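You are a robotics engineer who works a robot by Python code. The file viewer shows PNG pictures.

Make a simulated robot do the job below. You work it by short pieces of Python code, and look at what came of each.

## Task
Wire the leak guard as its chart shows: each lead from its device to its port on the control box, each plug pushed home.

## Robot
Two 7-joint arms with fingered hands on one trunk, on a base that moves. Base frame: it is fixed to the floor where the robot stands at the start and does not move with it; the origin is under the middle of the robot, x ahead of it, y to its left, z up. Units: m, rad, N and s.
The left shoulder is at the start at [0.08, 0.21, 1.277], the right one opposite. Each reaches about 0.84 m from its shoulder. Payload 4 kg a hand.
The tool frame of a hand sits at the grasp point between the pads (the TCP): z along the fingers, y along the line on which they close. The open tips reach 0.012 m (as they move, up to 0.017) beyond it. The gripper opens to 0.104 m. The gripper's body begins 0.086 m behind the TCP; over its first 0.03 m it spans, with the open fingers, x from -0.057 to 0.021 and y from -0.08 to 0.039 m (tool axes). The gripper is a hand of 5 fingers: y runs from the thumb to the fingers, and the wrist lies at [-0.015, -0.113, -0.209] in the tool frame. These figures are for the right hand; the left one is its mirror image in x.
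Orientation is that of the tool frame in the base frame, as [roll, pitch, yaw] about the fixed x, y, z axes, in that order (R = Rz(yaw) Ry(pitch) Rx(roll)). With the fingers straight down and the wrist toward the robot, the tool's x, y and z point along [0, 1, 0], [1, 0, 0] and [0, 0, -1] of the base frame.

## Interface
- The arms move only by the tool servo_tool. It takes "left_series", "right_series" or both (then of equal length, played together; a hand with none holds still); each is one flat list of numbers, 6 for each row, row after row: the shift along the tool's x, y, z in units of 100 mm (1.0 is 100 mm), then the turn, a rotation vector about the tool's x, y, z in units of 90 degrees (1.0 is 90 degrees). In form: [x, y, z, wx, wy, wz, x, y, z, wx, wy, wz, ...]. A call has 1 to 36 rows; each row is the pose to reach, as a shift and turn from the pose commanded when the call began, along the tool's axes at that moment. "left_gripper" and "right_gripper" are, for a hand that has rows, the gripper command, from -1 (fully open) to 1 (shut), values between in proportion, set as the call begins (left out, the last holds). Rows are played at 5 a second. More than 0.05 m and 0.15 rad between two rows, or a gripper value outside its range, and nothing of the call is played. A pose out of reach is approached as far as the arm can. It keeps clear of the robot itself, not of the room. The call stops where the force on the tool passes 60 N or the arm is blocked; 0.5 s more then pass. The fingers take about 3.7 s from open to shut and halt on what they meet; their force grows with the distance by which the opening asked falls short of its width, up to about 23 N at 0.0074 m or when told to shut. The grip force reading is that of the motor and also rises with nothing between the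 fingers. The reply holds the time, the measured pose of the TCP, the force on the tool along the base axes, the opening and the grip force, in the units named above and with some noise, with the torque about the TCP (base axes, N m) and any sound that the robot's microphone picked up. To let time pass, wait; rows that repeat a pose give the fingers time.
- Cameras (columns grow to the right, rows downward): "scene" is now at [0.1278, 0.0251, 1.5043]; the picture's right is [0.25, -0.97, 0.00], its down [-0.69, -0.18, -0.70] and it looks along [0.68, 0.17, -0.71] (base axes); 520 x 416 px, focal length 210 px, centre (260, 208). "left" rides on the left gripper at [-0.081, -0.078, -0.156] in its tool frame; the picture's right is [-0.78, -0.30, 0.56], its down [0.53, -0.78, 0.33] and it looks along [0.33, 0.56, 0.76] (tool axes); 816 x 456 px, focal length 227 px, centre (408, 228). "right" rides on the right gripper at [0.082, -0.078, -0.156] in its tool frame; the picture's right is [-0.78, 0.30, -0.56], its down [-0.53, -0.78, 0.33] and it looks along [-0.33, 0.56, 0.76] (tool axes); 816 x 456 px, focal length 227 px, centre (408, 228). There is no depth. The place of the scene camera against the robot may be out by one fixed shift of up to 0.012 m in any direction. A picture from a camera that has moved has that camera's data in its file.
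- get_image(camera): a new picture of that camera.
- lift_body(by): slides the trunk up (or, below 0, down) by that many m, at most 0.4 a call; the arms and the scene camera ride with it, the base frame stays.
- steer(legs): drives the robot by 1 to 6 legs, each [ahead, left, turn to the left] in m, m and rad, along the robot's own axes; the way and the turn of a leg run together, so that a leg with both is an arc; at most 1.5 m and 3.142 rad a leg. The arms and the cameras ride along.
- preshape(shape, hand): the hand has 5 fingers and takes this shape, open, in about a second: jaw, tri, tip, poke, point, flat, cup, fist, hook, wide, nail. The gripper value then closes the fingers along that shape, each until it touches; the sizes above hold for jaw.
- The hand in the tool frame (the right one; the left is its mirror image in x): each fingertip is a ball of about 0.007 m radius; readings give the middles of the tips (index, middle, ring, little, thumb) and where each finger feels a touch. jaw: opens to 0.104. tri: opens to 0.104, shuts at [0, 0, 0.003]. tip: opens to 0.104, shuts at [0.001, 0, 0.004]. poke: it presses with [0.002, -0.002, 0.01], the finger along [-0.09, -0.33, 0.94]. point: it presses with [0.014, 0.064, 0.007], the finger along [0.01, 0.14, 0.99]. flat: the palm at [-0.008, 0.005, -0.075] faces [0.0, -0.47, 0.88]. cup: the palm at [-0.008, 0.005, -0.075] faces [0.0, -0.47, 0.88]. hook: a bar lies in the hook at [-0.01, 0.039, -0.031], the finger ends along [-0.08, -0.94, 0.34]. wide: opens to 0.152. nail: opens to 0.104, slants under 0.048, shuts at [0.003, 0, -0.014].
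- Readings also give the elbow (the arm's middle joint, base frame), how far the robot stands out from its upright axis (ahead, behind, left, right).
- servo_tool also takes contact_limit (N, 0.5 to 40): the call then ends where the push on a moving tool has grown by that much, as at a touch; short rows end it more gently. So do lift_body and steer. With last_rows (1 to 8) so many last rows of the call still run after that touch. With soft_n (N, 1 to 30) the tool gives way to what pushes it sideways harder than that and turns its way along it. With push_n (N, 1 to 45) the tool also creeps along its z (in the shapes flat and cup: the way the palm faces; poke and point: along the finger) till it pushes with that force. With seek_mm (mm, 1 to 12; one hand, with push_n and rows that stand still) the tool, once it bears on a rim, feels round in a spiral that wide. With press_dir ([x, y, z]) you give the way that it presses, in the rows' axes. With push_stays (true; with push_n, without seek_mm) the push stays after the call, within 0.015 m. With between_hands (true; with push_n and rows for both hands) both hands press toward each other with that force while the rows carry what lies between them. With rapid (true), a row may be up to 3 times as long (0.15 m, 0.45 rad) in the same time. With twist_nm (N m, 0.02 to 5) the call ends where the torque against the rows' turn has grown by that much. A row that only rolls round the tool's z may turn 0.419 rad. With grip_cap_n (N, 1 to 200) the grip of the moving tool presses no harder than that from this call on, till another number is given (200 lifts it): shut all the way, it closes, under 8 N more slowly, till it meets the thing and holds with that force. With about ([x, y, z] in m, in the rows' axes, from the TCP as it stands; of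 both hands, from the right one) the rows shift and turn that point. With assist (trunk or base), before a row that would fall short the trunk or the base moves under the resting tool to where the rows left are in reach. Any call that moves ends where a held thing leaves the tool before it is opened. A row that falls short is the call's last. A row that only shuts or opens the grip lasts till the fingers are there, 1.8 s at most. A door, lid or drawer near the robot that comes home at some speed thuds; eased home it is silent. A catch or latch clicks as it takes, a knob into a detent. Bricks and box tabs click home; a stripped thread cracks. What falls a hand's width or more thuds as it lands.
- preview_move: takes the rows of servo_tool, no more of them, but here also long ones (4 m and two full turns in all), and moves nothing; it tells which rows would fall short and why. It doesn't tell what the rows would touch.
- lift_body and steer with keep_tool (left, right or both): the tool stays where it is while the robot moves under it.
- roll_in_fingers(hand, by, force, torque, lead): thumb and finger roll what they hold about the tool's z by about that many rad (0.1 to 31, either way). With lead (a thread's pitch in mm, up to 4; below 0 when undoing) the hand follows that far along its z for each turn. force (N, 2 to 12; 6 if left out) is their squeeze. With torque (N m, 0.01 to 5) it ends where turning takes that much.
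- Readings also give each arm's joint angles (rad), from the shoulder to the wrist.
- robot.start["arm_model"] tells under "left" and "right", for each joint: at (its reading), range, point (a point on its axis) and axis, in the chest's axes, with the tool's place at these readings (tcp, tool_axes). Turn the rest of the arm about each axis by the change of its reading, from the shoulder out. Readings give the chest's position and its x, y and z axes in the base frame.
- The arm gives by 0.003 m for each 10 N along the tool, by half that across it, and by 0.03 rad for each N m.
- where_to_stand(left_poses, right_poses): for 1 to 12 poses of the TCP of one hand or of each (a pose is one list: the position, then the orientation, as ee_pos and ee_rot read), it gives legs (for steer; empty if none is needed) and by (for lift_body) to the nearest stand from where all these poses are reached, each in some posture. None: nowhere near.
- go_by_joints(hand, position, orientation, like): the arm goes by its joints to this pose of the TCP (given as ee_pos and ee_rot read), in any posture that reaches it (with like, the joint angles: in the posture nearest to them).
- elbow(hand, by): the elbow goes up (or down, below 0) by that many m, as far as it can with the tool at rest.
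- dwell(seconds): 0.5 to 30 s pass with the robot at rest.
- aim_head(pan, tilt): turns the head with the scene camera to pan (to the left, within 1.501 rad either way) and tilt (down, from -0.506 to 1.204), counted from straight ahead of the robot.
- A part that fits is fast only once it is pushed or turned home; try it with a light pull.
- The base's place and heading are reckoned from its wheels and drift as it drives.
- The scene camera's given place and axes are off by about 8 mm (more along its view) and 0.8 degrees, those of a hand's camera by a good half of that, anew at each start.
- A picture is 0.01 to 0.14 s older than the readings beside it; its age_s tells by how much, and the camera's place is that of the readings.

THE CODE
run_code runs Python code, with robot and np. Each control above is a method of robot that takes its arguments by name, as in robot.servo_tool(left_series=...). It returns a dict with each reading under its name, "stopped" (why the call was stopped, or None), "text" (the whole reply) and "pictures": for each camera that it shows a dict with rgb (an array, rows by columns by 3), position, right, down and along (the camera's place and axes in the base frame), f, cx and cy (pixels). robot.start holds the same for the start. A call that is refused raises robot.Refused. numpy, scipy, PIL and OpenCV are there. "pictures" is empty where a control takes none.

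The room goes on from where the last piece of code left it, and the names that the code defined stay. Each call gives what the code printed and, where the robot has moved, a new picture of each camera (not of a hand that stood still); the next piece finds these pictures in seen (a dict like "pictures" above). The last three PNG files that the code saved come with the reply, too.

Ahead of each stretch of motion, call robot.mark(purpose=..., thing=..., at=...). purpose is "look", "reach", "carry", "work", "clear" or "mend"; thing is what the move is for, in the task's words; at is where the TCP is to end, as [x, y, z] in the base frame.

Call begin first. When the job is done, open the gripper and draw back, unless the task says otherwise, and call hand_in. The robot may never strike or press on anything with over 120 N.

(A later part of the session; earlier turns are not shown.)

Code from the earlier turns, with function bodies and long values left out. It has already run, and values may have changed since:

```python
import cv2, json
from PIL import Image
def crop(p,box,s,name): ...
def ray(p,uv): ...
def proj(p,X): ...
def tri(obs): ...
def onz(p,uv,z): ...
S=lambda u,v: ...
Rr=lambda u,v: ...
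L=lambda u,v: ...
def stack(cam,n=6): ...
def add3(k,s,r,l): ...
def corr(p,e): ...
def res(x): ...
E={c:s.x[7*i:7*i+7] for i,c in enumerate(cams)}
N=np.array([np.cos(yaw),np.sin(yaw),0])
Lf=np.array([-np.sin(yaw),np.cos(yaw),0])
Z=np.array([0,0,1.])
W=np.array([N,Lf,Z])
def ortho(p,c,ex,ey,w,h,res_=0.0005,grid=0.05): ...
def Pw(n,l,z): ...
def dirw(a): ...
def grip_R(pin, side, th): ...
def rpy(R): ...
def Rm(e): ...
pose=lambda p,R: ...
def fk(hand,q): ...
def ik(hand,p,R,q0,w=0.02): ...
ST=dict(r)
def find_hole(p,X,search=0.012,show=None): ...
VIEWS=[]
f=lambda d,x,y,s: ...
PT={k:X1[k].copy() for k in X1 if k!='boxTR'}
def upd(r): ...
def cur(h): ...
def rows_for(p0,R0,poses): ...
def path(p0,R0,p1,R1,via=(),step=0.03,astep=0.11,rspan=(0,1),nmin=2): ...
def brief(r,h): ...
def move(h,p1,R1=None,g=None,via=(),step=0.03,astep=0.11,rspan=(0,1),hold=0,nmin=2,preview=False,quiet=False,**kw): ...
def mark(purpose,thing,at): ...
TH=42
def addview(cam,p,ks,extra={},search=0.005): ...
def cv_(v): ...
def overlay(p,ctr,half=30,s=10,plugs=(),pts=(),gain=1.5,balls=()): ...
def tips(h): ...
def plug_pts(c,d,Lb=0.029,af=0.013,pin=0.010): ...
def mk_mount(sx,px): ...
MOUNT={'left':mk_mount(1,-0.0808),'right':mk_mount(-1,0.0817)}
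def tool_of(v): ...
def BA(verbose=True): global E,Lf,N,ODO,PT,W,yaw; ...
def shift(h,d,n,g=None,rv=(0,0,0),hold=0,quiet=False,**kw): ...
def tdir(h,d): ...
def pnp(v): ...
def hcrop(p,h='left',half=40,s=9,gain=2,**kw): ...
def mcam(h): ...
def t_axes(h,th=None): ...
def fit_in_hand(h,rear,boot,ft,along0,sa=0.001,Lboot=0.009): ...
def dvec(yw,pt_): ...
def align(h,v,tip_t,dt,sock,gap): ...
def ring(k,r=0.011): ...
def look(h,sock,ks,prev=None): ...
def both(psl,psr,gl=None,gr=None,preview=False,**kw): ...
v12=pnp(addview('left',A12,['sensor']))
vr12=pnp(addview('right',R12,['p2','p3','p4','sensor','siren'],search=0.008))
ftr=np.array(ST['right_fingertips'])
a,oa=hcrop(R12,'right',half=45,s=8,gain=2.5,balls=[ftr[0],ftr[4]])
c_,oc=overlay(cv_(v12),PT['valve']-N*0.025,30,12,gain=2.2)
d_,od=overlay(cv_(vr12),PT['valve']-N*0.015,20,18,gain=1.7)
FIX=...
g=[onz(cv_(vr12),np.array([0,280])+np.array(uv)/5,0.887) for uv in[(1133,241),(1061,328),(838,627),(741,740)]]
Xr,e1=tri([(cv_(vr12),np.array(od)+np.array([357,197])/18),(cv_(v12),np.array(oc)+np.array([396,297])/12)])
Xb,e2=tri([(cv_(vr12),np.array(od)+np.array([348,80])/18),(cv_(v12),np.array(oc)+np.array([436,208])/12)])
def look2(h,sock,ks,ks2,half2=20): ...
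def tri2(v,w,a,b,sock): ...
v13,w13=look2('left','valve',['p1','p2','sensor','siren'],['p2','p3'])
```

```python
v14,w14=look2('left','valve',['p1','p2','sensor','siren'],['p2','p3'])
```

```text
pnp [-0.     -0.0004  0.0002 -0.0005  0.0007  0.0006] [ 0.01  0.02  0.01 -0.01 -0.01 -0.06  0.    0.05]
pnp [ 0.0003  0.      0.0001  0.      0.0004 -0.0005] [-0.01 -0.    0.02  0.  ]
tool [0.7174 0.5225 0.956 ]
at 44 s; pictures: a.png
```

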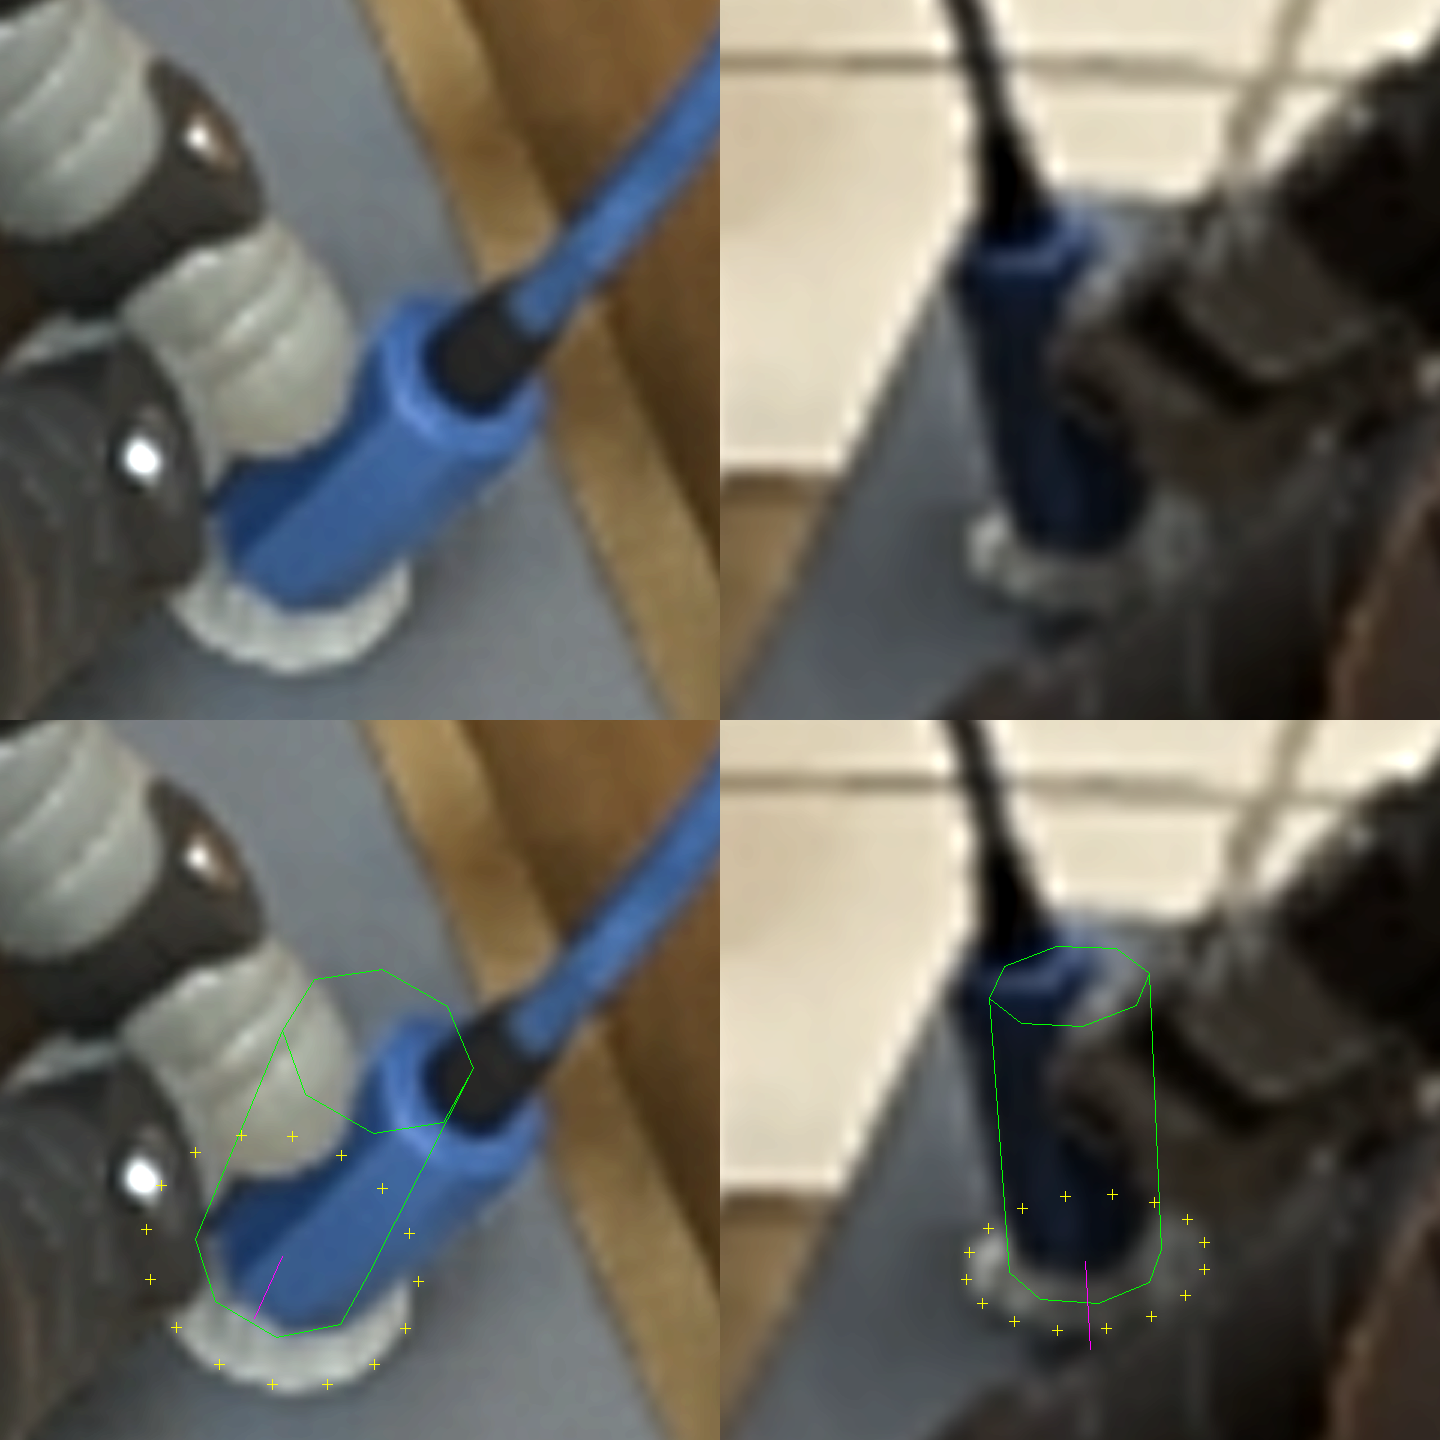

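```python
Xr=tri2(v14,w14,(463,378),(1028,242),'valve');Xb=tri2(v14,w14,(537,305),(1003,140),'valve');Xf=tri2(v14,w14,(292,535),(1082,520),'valve')
r=upd(robot.dwell(seconds=0.5));brief(r,'left')
v15,w15=look2('left','valve',['p1','p2','sensor','siren'],['p2','p3'])
```

```text
[-0.0284  0.0046 -0.005 ] [[-0.2, 0.1], [-0.1, -0.1]]
[-0.0381  0.0054 -0.007 ] [[-0.5, 0.2], [-0.2, -0.1]]
[-0.0016  0.0009 -0.0003] [[0.1, -0.1], [0.1, 0.0]]
clock: 44.6
left_ee_pos: [0.8241, 0.3275, 0.9565]
left_ee_rot: [3.124, -0.677, -0.322]
left_force: [-1.0, -1.8, 3.2]
left_mean force: [-1.25, -1.71, 2.89]
left_moment: [-0.02, 0.01, 0.03]
left_width: 0.0021
left_grip_force: 2.8
left_shape: tip
left_fingertips: [[-0.004, -0.0007, 0.0017], [0.0084, -0.0028, -0.0523], [0.0243, -0.0067, -0.0607], [0.0374, -0.0076, -0.0655], [0.0062, 0.0008, -0.0014]]
left_joint angles: [0.597, 1.635, -2.295, 1.133, 0.143, 0.482, 0.572]
left_elbow: [0.5626, 0.6314, 1.3078]
robot x, y, heading: [0.1575, 0.334, -0.246]
chest position: [0.1614, 0.3294, 1.2756]
panel pos [0.7165 0.5225 0.9565] F [-0.5201 -1.9924  3.2   ] stopped None
pnp [-0.0002 -0.0005  0.0002 -0.0004  0.0004  0.0006] [-0.02  0.   -0.01 -0.01 -0.01 -0.05  0.03  0.05]
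pnp [-0.0001  0.0001 -0.0002 -0.0005  0.0001  0.0004] [ 0.05  0.   -0.04  0.  ]
tool [0.7173 0.5226 0.9566]
at 45 s; pictures: scene, a.png
```

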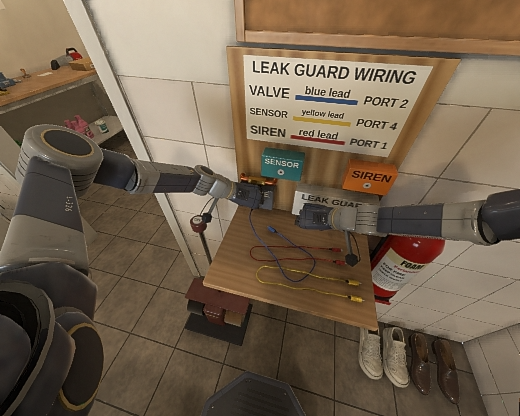

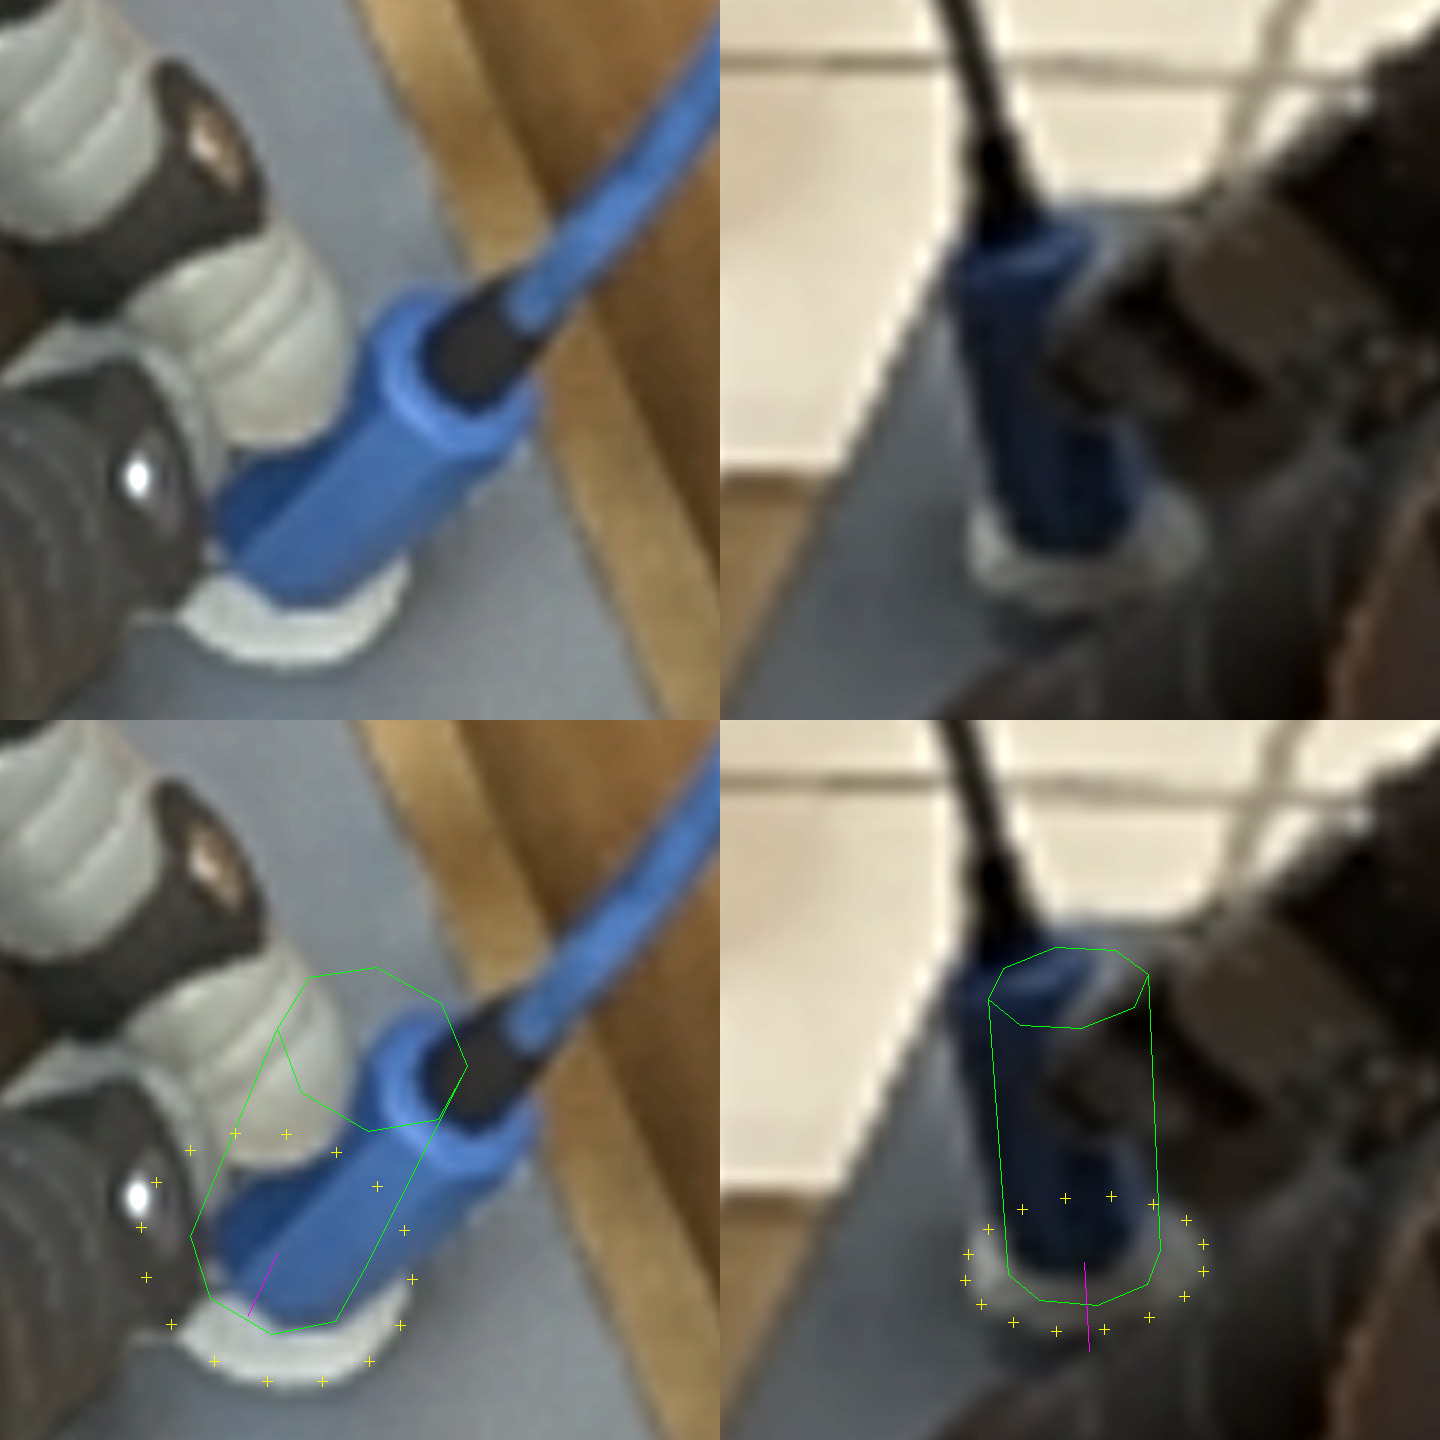

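```python
mark('clear','blue lead, plug at the valve',cur('left')[0]+Pw(-0.010,-0.003,0.022))
r=shift('left',Pw(-0.010,-0.003,0.022),5,g=0.33)
v16,w16=look2('left','valve',['p1','p2','sensor','siren'],['p2','p3'])
```

```text
clock: 46.1
left_ee_pos: [0.8136, 0.3287, 0.9794]
left_ee_rot: [3.124, -0.674, -0.321]
left_force: [-0.4, -0.2, 0.0]
left_moment: [0.0, 0.03, -0.02]
left_width: 0.0346
left_grip_force: 0.0
left_shape: tip
left_fingertips: [[-0.0006, 0.0248, 0.0037], [0.0076, -0.0031, -0.0474], [0.0254, -0.0068, -0.0546], [0.0351, -0.0079, -0.0618], [0.0, -0.0259, 0.0031]]
left_joint angles: [0.627, 1.705, -2.29, 1.225, 0.147, 0.456, 0.6]
left_elbow: [0.5518, 0.6387, 1.331]
left joints allow a turn about the tool's z of: [4.014, -5.236]
robot x, y, heading: [0.1575, 0.334, -0.246]
chest position: [0.1612, 0.3289, 1.2751]
panel pos [0.7061 0.521  0.9794] F [-0.3376 -0.2933  0.    ] stopped None
pnp [-0.0008  0.0004 -0.0002  0.0001 -0.0027 -0.0008] [-0.04  0.01 -0.05 -0.04 -0.    0.06  0.04 -0.03]
pnp [-0.      0.0001 -0.0002 -0.0005  0.0002  0.0003] [ 0.04  0.01 -0.04 -0.  ]
tool [0.7066 0.5211 0.9773]
at 46 s; pictures: scene, left, a.png
```

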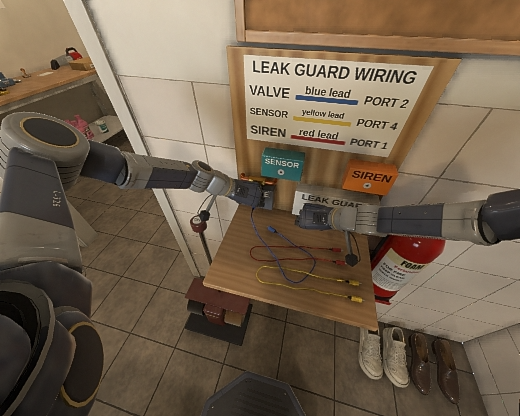

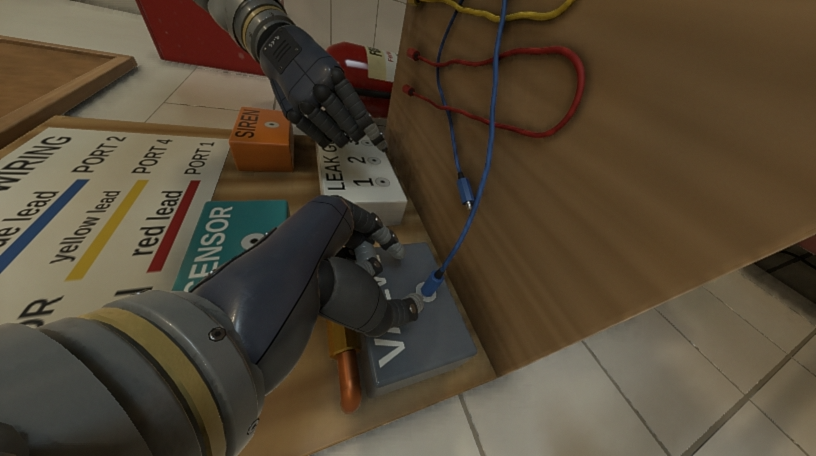

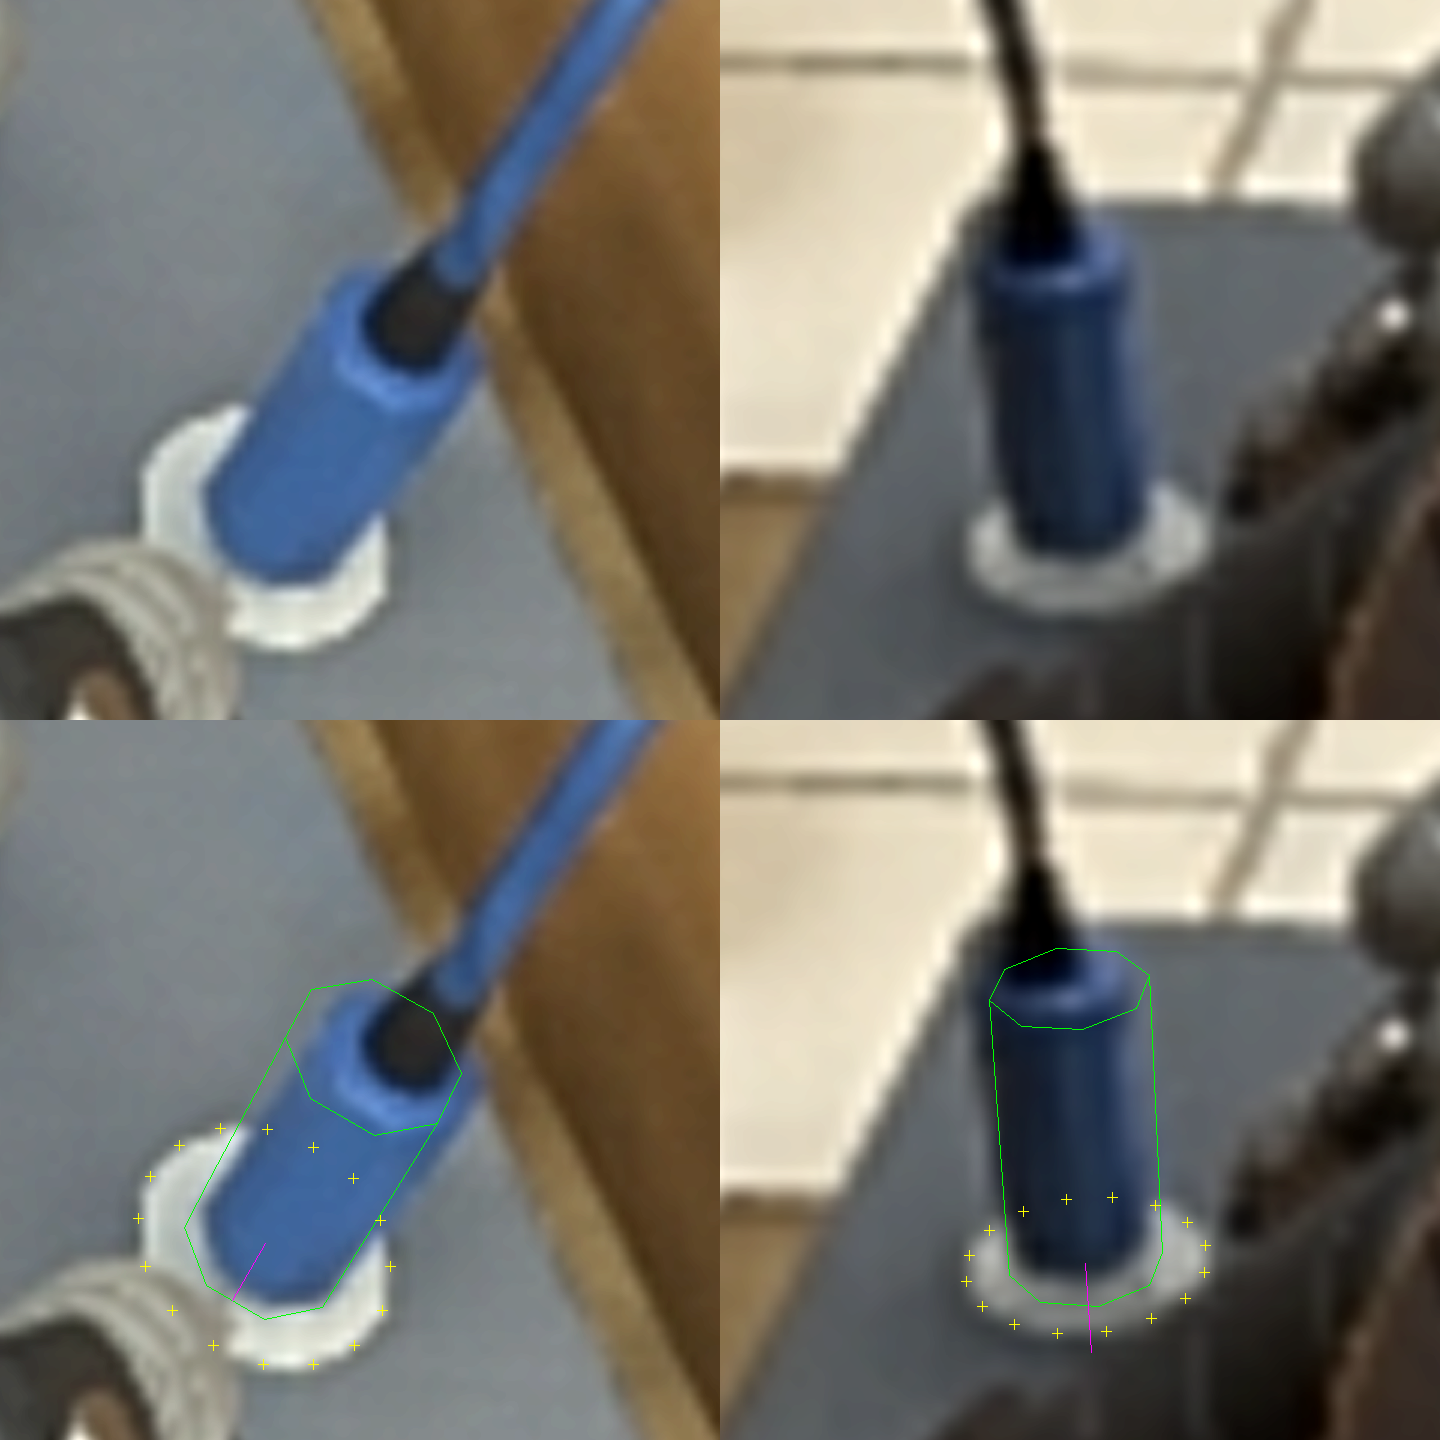

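```python
Xr=tri2(v16,w16,(405,338),(1052,257),'valve');Xb=tri2(v16,w16,(460,263),(1038,148),'valve');Xf=tri2(v16,w16,(275,515),(1080,525),'valve')
print('pushed');tri2(v13,w13,(418,248),(1072,163),'valve')
def plug_pts(c,d,Lb=0.0285,af=0.012,pin=0.009):
    d=d/np.linalg.norm(d);s=np.cross(Z,d);s/=np.linalg.norm(s);u=np.cross(d,s)
    a=np.radians(22.5+45*np.arange(8));ring=(np.cos(a)[:,None]*s+np.sin(a)[:,None]*u)*af/2/np.cos(np.pi/8)
    return c+d*Lb/2+ring,c-d*Lb/2+ring,np.array([c+d*Lb/2,c+d*(Lb/2+pin)])
dB=dirw(64.5);pl=[(PT['blueB'],dB)]
S16=stack('scene',3);s16=pnp(addview('scene',S16,['sensor','siren']))
ims=[overlay(cv_(v),PT['blueB'],25,12,pl,pts=[PT['blueB']-dB*0.0243],gain=2)[0] for v in (v16,w16,s16)]
Image.fromarray(np.hstack(ims)).save('a.png')
```

```text
[-0.0295  0.001  -0.0019] [[-0.2, 0.1], [-0.1, -0.1]]
[-0.04    0.0013 -0.0026] [[-0.2, 0.1], [-0.1, -0.1]]
[-0.0017  0.0003 -0.0004] [[0.1, -0.0], [0.1, 0.0]]
pushed
[-0.0386  0.0005  0.0001] [[0.0, -0.0], [0.0, 0.0]]
pnp [-0.     -0.0001 -0.      0.0006 -0.0002  0.0001] [-0.02 -0.04  0.01  0.02]
at 46 s; pictures: h.png, a.png
```

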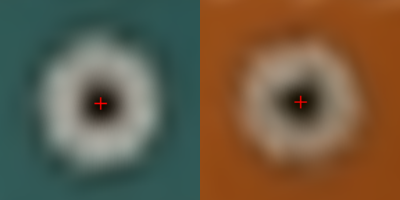

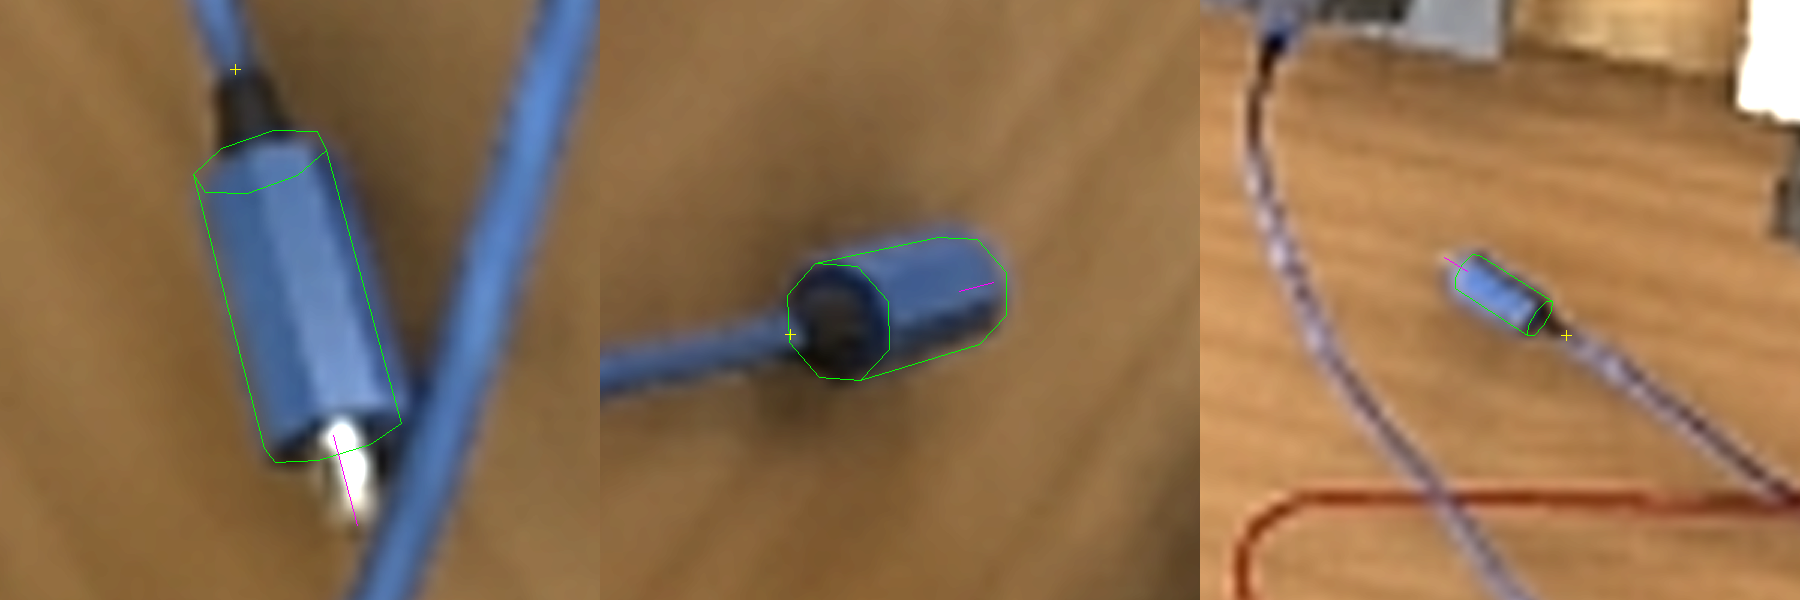

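```python
X,e=tri([(cv_(VIEWS[0]),np.array((1003,600))/3),(cv_(VIEWS[1]),np.array((1165,628))/3)]);print('hose',W@X,e)
def grasp_pose(h,c,d,along=0.005,zt=0.8905):
    side=-1 if h=='left' else 1;R=grip_R(d,side,TH);p=c-d*along+R[:,1]*(0.0008 if h=='left' else 0.0003);p[2]=zt;return p,R
pg,Rg=grasp_pose('left',PT['blueB'],dB)
psl=path(*cur('left'),pg+Z*0.010,Rg,via=[Pw(0.672,0.46,0.995),pg+Z*0.085],rspan=(0.05,0.85),step=0.02,astep=0.12)
psr=path(*cur('right'),Pw(0.69,0.155,0.975),grip_R(dirw(-3),1,TH),step=0.03)
both(psl,psr,preview=True)
mark('reach','blue lead, second plug',pg)
r=both(psl+psl[-1:],psr,gl=0.42)
def pre(h,c,d,ks,pg):
    v=pnp(addview(h,stack(h,3),ks));pt,Rt=tool_of(v)
    print('goal-tool',W@(pg-pt),'yaw err',np.degrees(np.arcsin((t_axes(h).T@Rt.T@d)[1:])))
    a,v['o']=overlay(cv_(v),c,40,9,[(c,d)],pts=[c-d*0.0243],gain=2);v['s']=9
    Image.fromarray(np.hstack([a,overlay(cv_(v),c,40,9,gain=2)[0]])).save('a.png');return v
v17=pre('left',PT['blueB'],dB,['p1','p2','sensor'],pg)
```

```text
hose [0.6916 0.0695 1.006 ] [[-2.2, 0.3], [2.7, 1.0]]
17 every row is in reach
left fingertips at the last pose, as now bent (base frame): [[0.784, 0.246, 0.896], [0.744, 0.242, 0.939], [0.746, 0.25, 0.956], [0.747, 0.254, 0.969], [0.745, 0.278, 0.897]]
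right fingertips at the last pose, as now bent (base frame): [[0.717, 0.002, 0.974], [0.682, -0.018, 1.018], [0.687, -0.022, 1.035], [0.691, -0.025, 1.047], [0.701, -0.046, 0.975]]
clock: 50.7
left_ee_pos: [0.763, 0.2592, 0.8991]
left_ee_rot: [-3.141, -0.736, 0.873]
left_force: [-1.3, -0.7, 0.7]
left_moment: [0.01, -0.01, 0.01]
left_width: 0.0319
left_grip_force: 0.1
left_shape: tip
left_fingertips: [[0.0008, 0.0217, 0.0036], [0.0076, -0.0031, -0.0474], [0.0254, -0.0068, -0.0546], [0.0357, -0.0095, -0.0623], [0.0003, -0.0226, 0.0034]]
left_joint angles: [0.063, 1.415, -2.19, 1.241, 0.541, -1.154, 1.089]
left_elbow: [0.5811, 0.4753, 1.2461]
right_ee_pos: [0.7073, -0.0211, 0.977]
right_ee_rot: [3.141, 0.728, 2.838]
right_force: [0.4, -0.3, 0.0]
right_moment: [0.01, -0.01, 0.01]
right_width: 0.0344
right_grip_force: 0.0
right_shape: tip
right_fingertips: [[-0.0001, 0.0247, 0.0036], [-0.0085, -0.0044, -0.0468], [-0.0249, -0.0068, -0.0557], [-0.0367, -0.0086, -0.061], [0.0003, -0.0252, 0.0035]]
right_joint angles: [0.721, 1.777, -2.409, 1.395, 0.693, 0.318, 0.11]
right_elbow: [0.3395, -0.1361, 1.3578]
left joints allow a turn about the tool's z of: [1.745, -1.396]
right joints allow a turn about the tool's z of: [6.283, 0.0]
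trunk travel left (down, up): [-0.65, 0.19]
robot x, y, heading: [0.1575, 0.334, -0.246]
stands out: [0.642, 0.27, 0.318, 0.486]
chest position: [0.162, 0.3279, 1.2799]
chest axes: [[0.9703, -0.2418, -0.0034], [0.2418, 0.9703, 0.0007], [0.0031, -0.0015, 1.0]]
head pan, tilt: [0.251, 0.792]
[0.6744 0.4411 0.8991] [0.6903 0.1558 0.977 ]
pnp [-0.0003 -0.0003 -0.0003  0.0019  0.0001  0.0005] [-0.1   0.13  0.04 -0.1   0.03 -0.02]
goal-tool [-0.0014  0.0002 -0.0084] yaw err [ 0.0342 -0.1937]
at 51 s; pictures: scene, right, left, h.png, a.png
```

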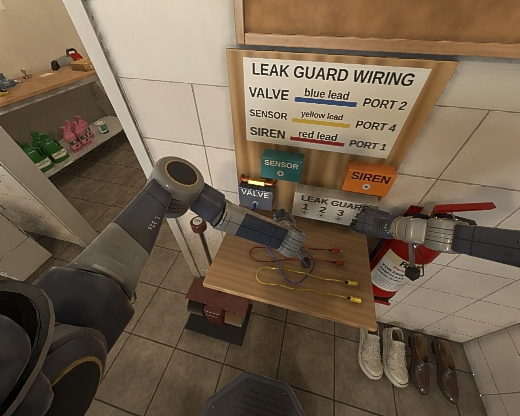

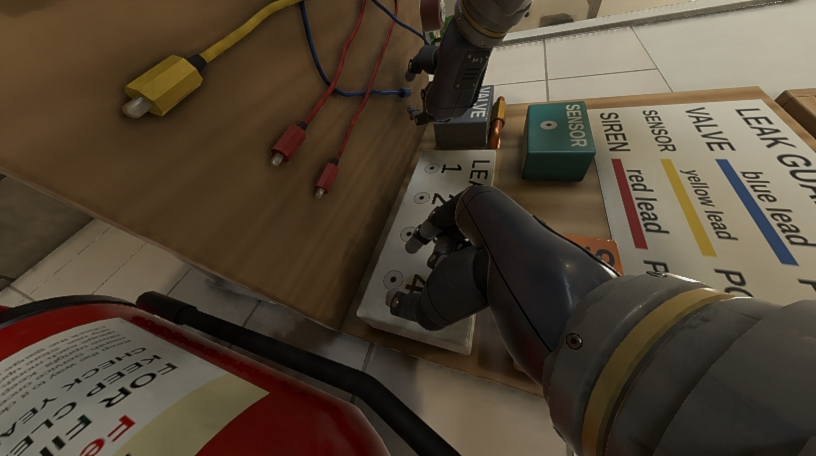

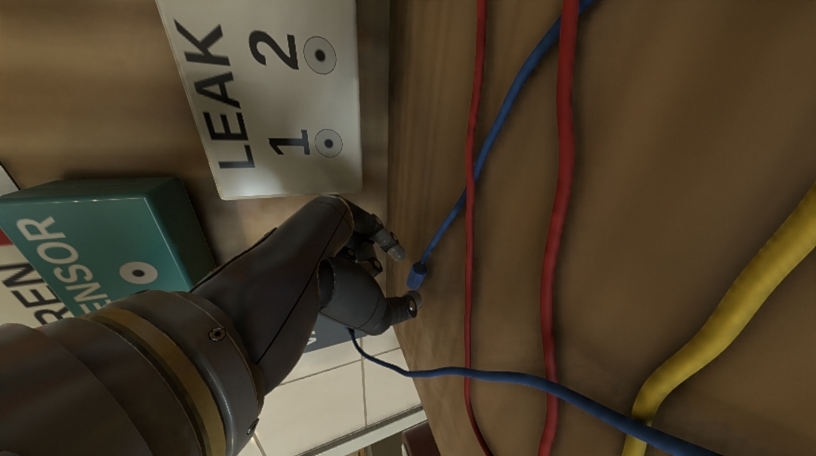

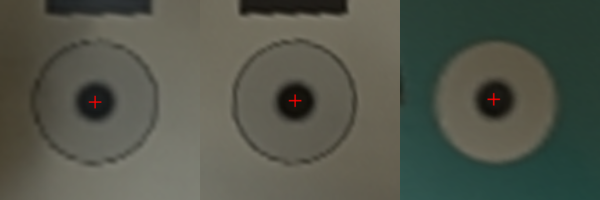

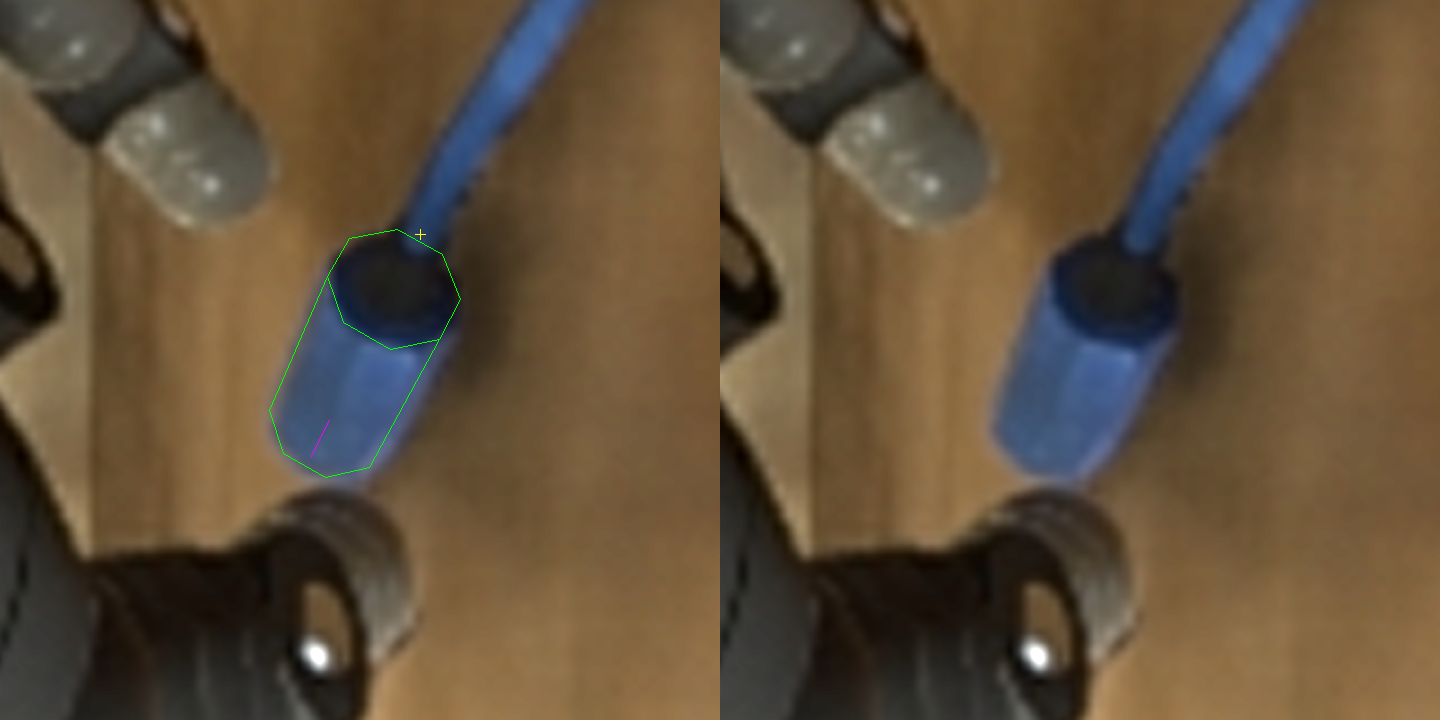

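```python
def seize(h,v,pg,ks,rz=0.0,f=3.0):
    pt,Rt=tool_of(v)
    shift(h,pg-pt+Z*0.001,3,rv=Z*np.radians(rz),quiet=True)
    r=shift(h,[0,0,0],3,push_n=f,press_dir=tdir(h,-Z),quiet=True);print(W@cur(h)[0],r[h+'_force'],r.get(h+'_touch'))
    r=shift(h,[0,0,0],1,g=1.0,push_n=f,press_dir=tdir(h,-Z))
    w=pnp(addview(h,stack(h,3),ks));w['ft']=r[h+'_fingertips']
    Image.fromarray(hcrop(w['p'],h,half=25,s=14,gain=2.5)[0]).save('a.png');return w
v18=seize('left',v17,pg,['p1','p2','sensor'],1.0)
pt,Rt=tool_of(v18);cB=t_axes('left').T@Rt.T@(PT['blueB']-pt);print(cB)
```

```text
[0.6723 0.441  0.891 ] [-0.4, 0.9, 3.4] [[-0.0037, 0.0245, 0.0116], None, None, None, [-0.0024, -0.0251, 0.0122]]
clock: 54.2
left_ee_pos: [0.7631, 0.2602, 0.8921]
left_ee_rot: [3.141, -0.739, 0.89]
left_force: [-0.3, -0.2, 2.2]
left_moment: [0.03, -0.03, -0.01]
left_width: 0.0076
left_grip_force: 23.0
left_shape: tip
left_fingertips: [[-0.0007, 0.0102, 0.004], [0.0083, -0.003, -0.0519], [0.0259, -0.0066, -0.0603], [0.0364, -0.0082, -0.0661], [0.0005, -0.0121, 0.0024]]
left_touch: [[-0.0011, 0.0063, 0.0055], -, -, -, [-0.0017, -0.0073, 0.0029]]
left_joint angles: [0.049, 1.389, -2.189, 1.208, 0.536, -1.159, 1.096]
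left_elbow: [0.5813, 0.4748, 1.2359]
left joints allow a turn about the tool's z of: [1.745, -1.396]
robot x, y, heading: [0.1575, 0.334, -0.246]
chest position: [0.1603, 0.3283, 1.2801]
panel pos [0.6742 0.4421 0.8921] F [-0.2407 -0.2684  2.2   ] stopped None
pnp [ 0.      0.0006 -0.0006  0.0001  0.0002 -0.0011] [-0.05  0.13  0.02 -0.1   0.02  0.02]
[ 0.0041  0.0017 -0.0038]
at 54 s; pictures: scene, left, h.png, a.png
```

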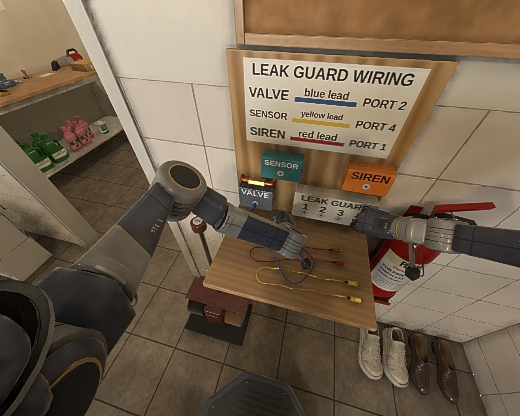

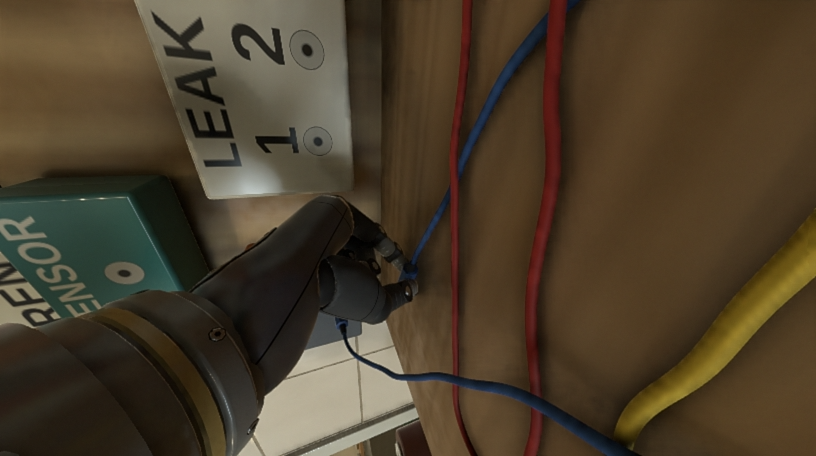

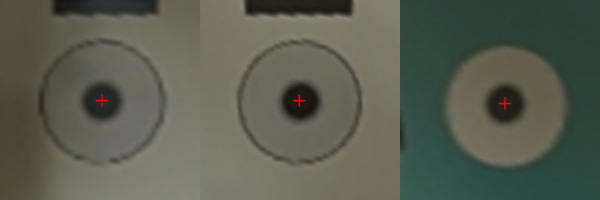

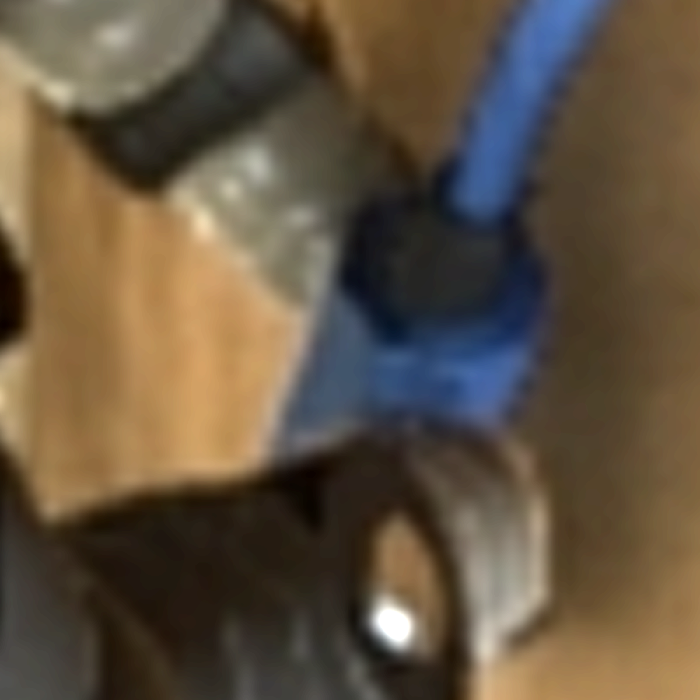

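```python
o=np.array(hcrop(v18['p'],half=25,s=14)[1])
fit_in_hand('left',o+np.array([445,265])/14,o+np.array([485,192])/14,v18['ft'],cB[0],Lboot=0.01)
tip_t=t_axes('left')@np.array([0.0275,0.0012,-0.003])
Ri=grip_R(N,-1,TH);p1=PT['p2']-N*0.010-Ri@tip_t;p0=cur('left')[0]
via=[p0+Pw(0,-0.01,0.055),p1-N*0.04+Lf*0.02]
move('left',p1,Ri,via=via,rspan=(0.12,1),step=0.02,astep=0.10,preview=True)
mark('carry','blue lead, second plug to port 2',p1+N*0.019)
r=move('left',p1,Ri,via=via,rspan=(0.12,1),step=0.02,astep=0.10,hold=1)
def look3(h,sock,ks,ks2,half2=24,back=0.028):
    h2='right' if h=='left' else 'left'
    v=pnp(addview(h,stack(h,3),ks));t1=np.array(Image.open('h.png'));w=pnp(addview(h2,stack(h2,3),ks2));t2=np.array(Image.open('h.png'));pt,Rt=tool_of(v);print('tool',W@pt)
    s2=360//half2;v['ft']=ST[h+'_fingertips']
    ax=[PT[sock]-N*k for k in (0,0.02,0.04,0.06)]
    a,v['o']=overlay(cv_(v),PT[sock]-N*back,30,12,pts=ring(sock),gain=2.2);b,w['o']=overlay(cv_(w),PT[sock]-N*back,half2,s2,pts=ax,gain=1.8);v['s']=12;w['s']=s2
    import os;os.remove('h.png')
    t=cv2.resize(np.hstack([t1,t2]),None,fx=.5,fy=.5);bar=np.zeros((100,1440,3),np.uint8);bar[:,:t.shape[1]]=t
    Image.fromarray(np.vstack([np.hstack([a,b]),bar])).save('a.png');return v,w
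v19,w19=look3('left','p2',['p3','p4','siren'],['p1','p4'])
```

```text
centre [ 0.0039  0.0003 -0.0039] yaw,pitch [-3.2533 -0.069 ] tip [ 0.0283 -0.0011 -0.004 ] res [ 0.1  0.4 -0.  -0.3 -0.3 -0.2 -0.4 -0. ]
18 every row is in reach
left fingertips at the last pose, as now bent (base frame): [[0.747, 0.087, 0.946], [0.721, 0.107, 0.993], [0.729, 0.109, 1.011], [0.733, 0.109, 1.022], [0.752, 0.108, 0.948]]
clock: 58.2
left_ee_pos: [0.7478, 0.0968, 0.9504]
left_ee_rot: [-3.14, -0.732, -0.258]
left_force: [-0.3, 0.0, -0.6]
left_moment: [0.04, 0.03, -0.02]
left_width: 0.0069
left_grip_force: 10.6
left_shape: tip
left_fingertips: [[-0.0007, 0.0102, 0.004], [0.0075, -0.0023, -0.0598], [0.0247, -0.005, -0.0665], [0.0375, -0.0048, -0.071], [0.0006, -0.0126, 0.0033]]
left_touch: [[-0.0014, 0.0055, 0.0038], -, -, -, [-0.0017, -0.0078, 0.0038]]
left_joint angles: [0.045, 1.576, -2.288, 1.138, 0.356, -0.094, 0.654]
left_elbow: [0.5862, 0.4691, 1.2992]
left joints allow a turn about the tool's z of: [0.175, -3.142]
robot x, y, heading: [0.1575, 0.334, -0.246]
chest position: [0.1617, 0.3283, 1.2857]
panel pos [0.7001 0.28   0.9504] F [-0.2905 -0.0747 -0.6   ] stopped None
pnp [ 0.0008  0.0002 -0.0005 -0.0001  0.0004  0.0005] [ 4.87  3.45 -0.34 -0.19 -0.01 -0.06]
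pnp [-0.0002  0.0001  0.004  -0.0052  0.0003  0.0119] [ 0.1   0.44 -0.09 -0.16]
tool [0.6991 0.2805 0.9481]
at 58 s; pictures: scene, left, a.png
```

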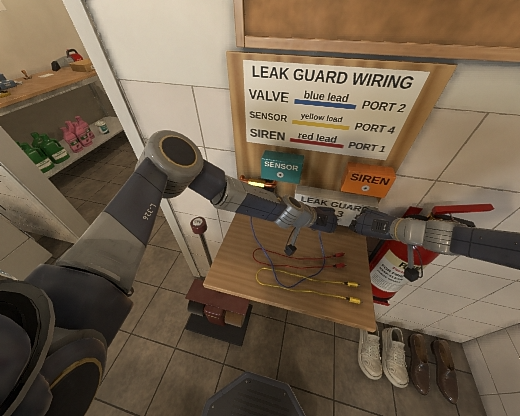

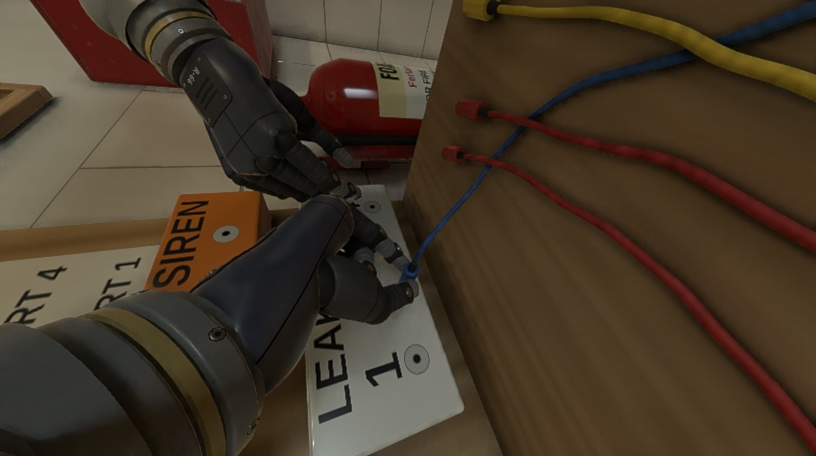

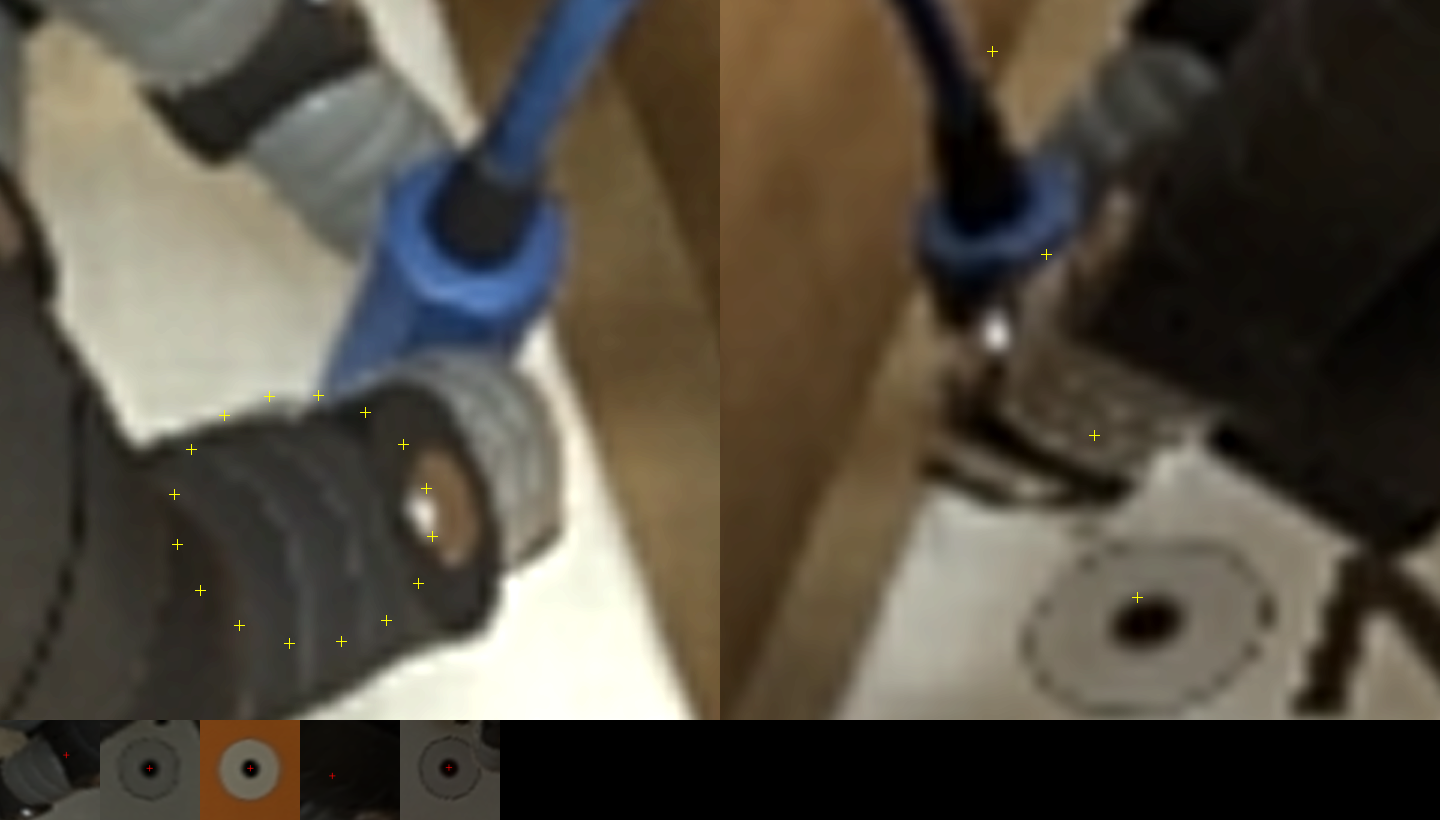

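```python
def good_hole(q,uv):
    o_,d=ray(q,uv);X=o_+d*((PT['p2']-o_)@N)/(d@N)
    g=ortho(q,X,-Lf,-Z,0.018,0.018,0.00025).astype(float).mean(2);n=g.shape[0]
    yy,xx=np.mgrid[:n,:n];rr=np.hypot(xx+.5-n/2,yy+.5-n/2)*0.00025
    ri=g[(rr>0.0052)&(rr<0.0072)];c=g[rr<0.0015].mean()
    return (ri.mean()-c)>0.2*ri.mean() and ri.std()<0.13*(ri.mean()-c) and ri.mean()>45
FREE=['p1','p2','p3','p4','sensor','siren']
def view(h,p=None):
    p=p or stack(h,3);q=corr(p,E[h]);ob={}
    for k in FREE:
        u=proj(q,PT[k])
        if (PT[k]-q['position'])@q['along']<0.02 or not(8<u[0]<p['rgb'].shape[1]-8 and 8<u[1]<p['rgb'].shape[0]-8):continue
        uv,_=find_hole(q,PT[k],0.006)
        if uv is not None and good_hole(q,uv):ob[k]=uv
    v=dict(cam=h,p=p,obs=ob,old=False);print(h,list(ob),end=' ')
    if ob:pnp(v)
    if h!='scene':v['ft']=ST[h+'_fingertips']
    return v
VIEWS[:]=[v for v in VIEWS if v is not v19 and v is not w19]
def look3(h,sock,half2=24,back=0.028,home=False):
    h2='right' if h=='left' else 'left'
    v=view(h);w=view(h2);print('tool',W@tool_of(v)[0]);s2=360//half2
    ax=[PT[sock]-N*k for k in ((0,0.029,0.039) if home else (0,0.02,0.04,0.06))]
    a,v['o']=overlay(cv_(v),PT[sock]-N*back,30,12,pts=ring(sock)+(ax if home else []),gain=2.2);b,w['o']=overlay(cv_(w),PT[sock]-N*back,half2,s2,pts=ax,gain=1.8);v['s']=12;w['s']=s2
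    Image.fromarray(np.hstack([a,b])).save('a.png');return v,w
v19,w19=look3('left','p2')
```

```text
left ['p1', 'p4', 'siren'] pnp [ 0.0003  0.0001 -0.0003  0.0002  0.001  -0.0002] [ 0.03  0.07 -0.11 -0.09  0.06 -0.01]
right ['p2', 'p4', 'sensor'] pnp [-0.0002  0.      0.0002 -0.0006 -0.0021 -0.0004] [ 0.07 -0.08 -0.02  0.04 -0.07  0.02]
tool [0.6992 0.2802 0.9483]
at 58 s; pictures: a.png
```

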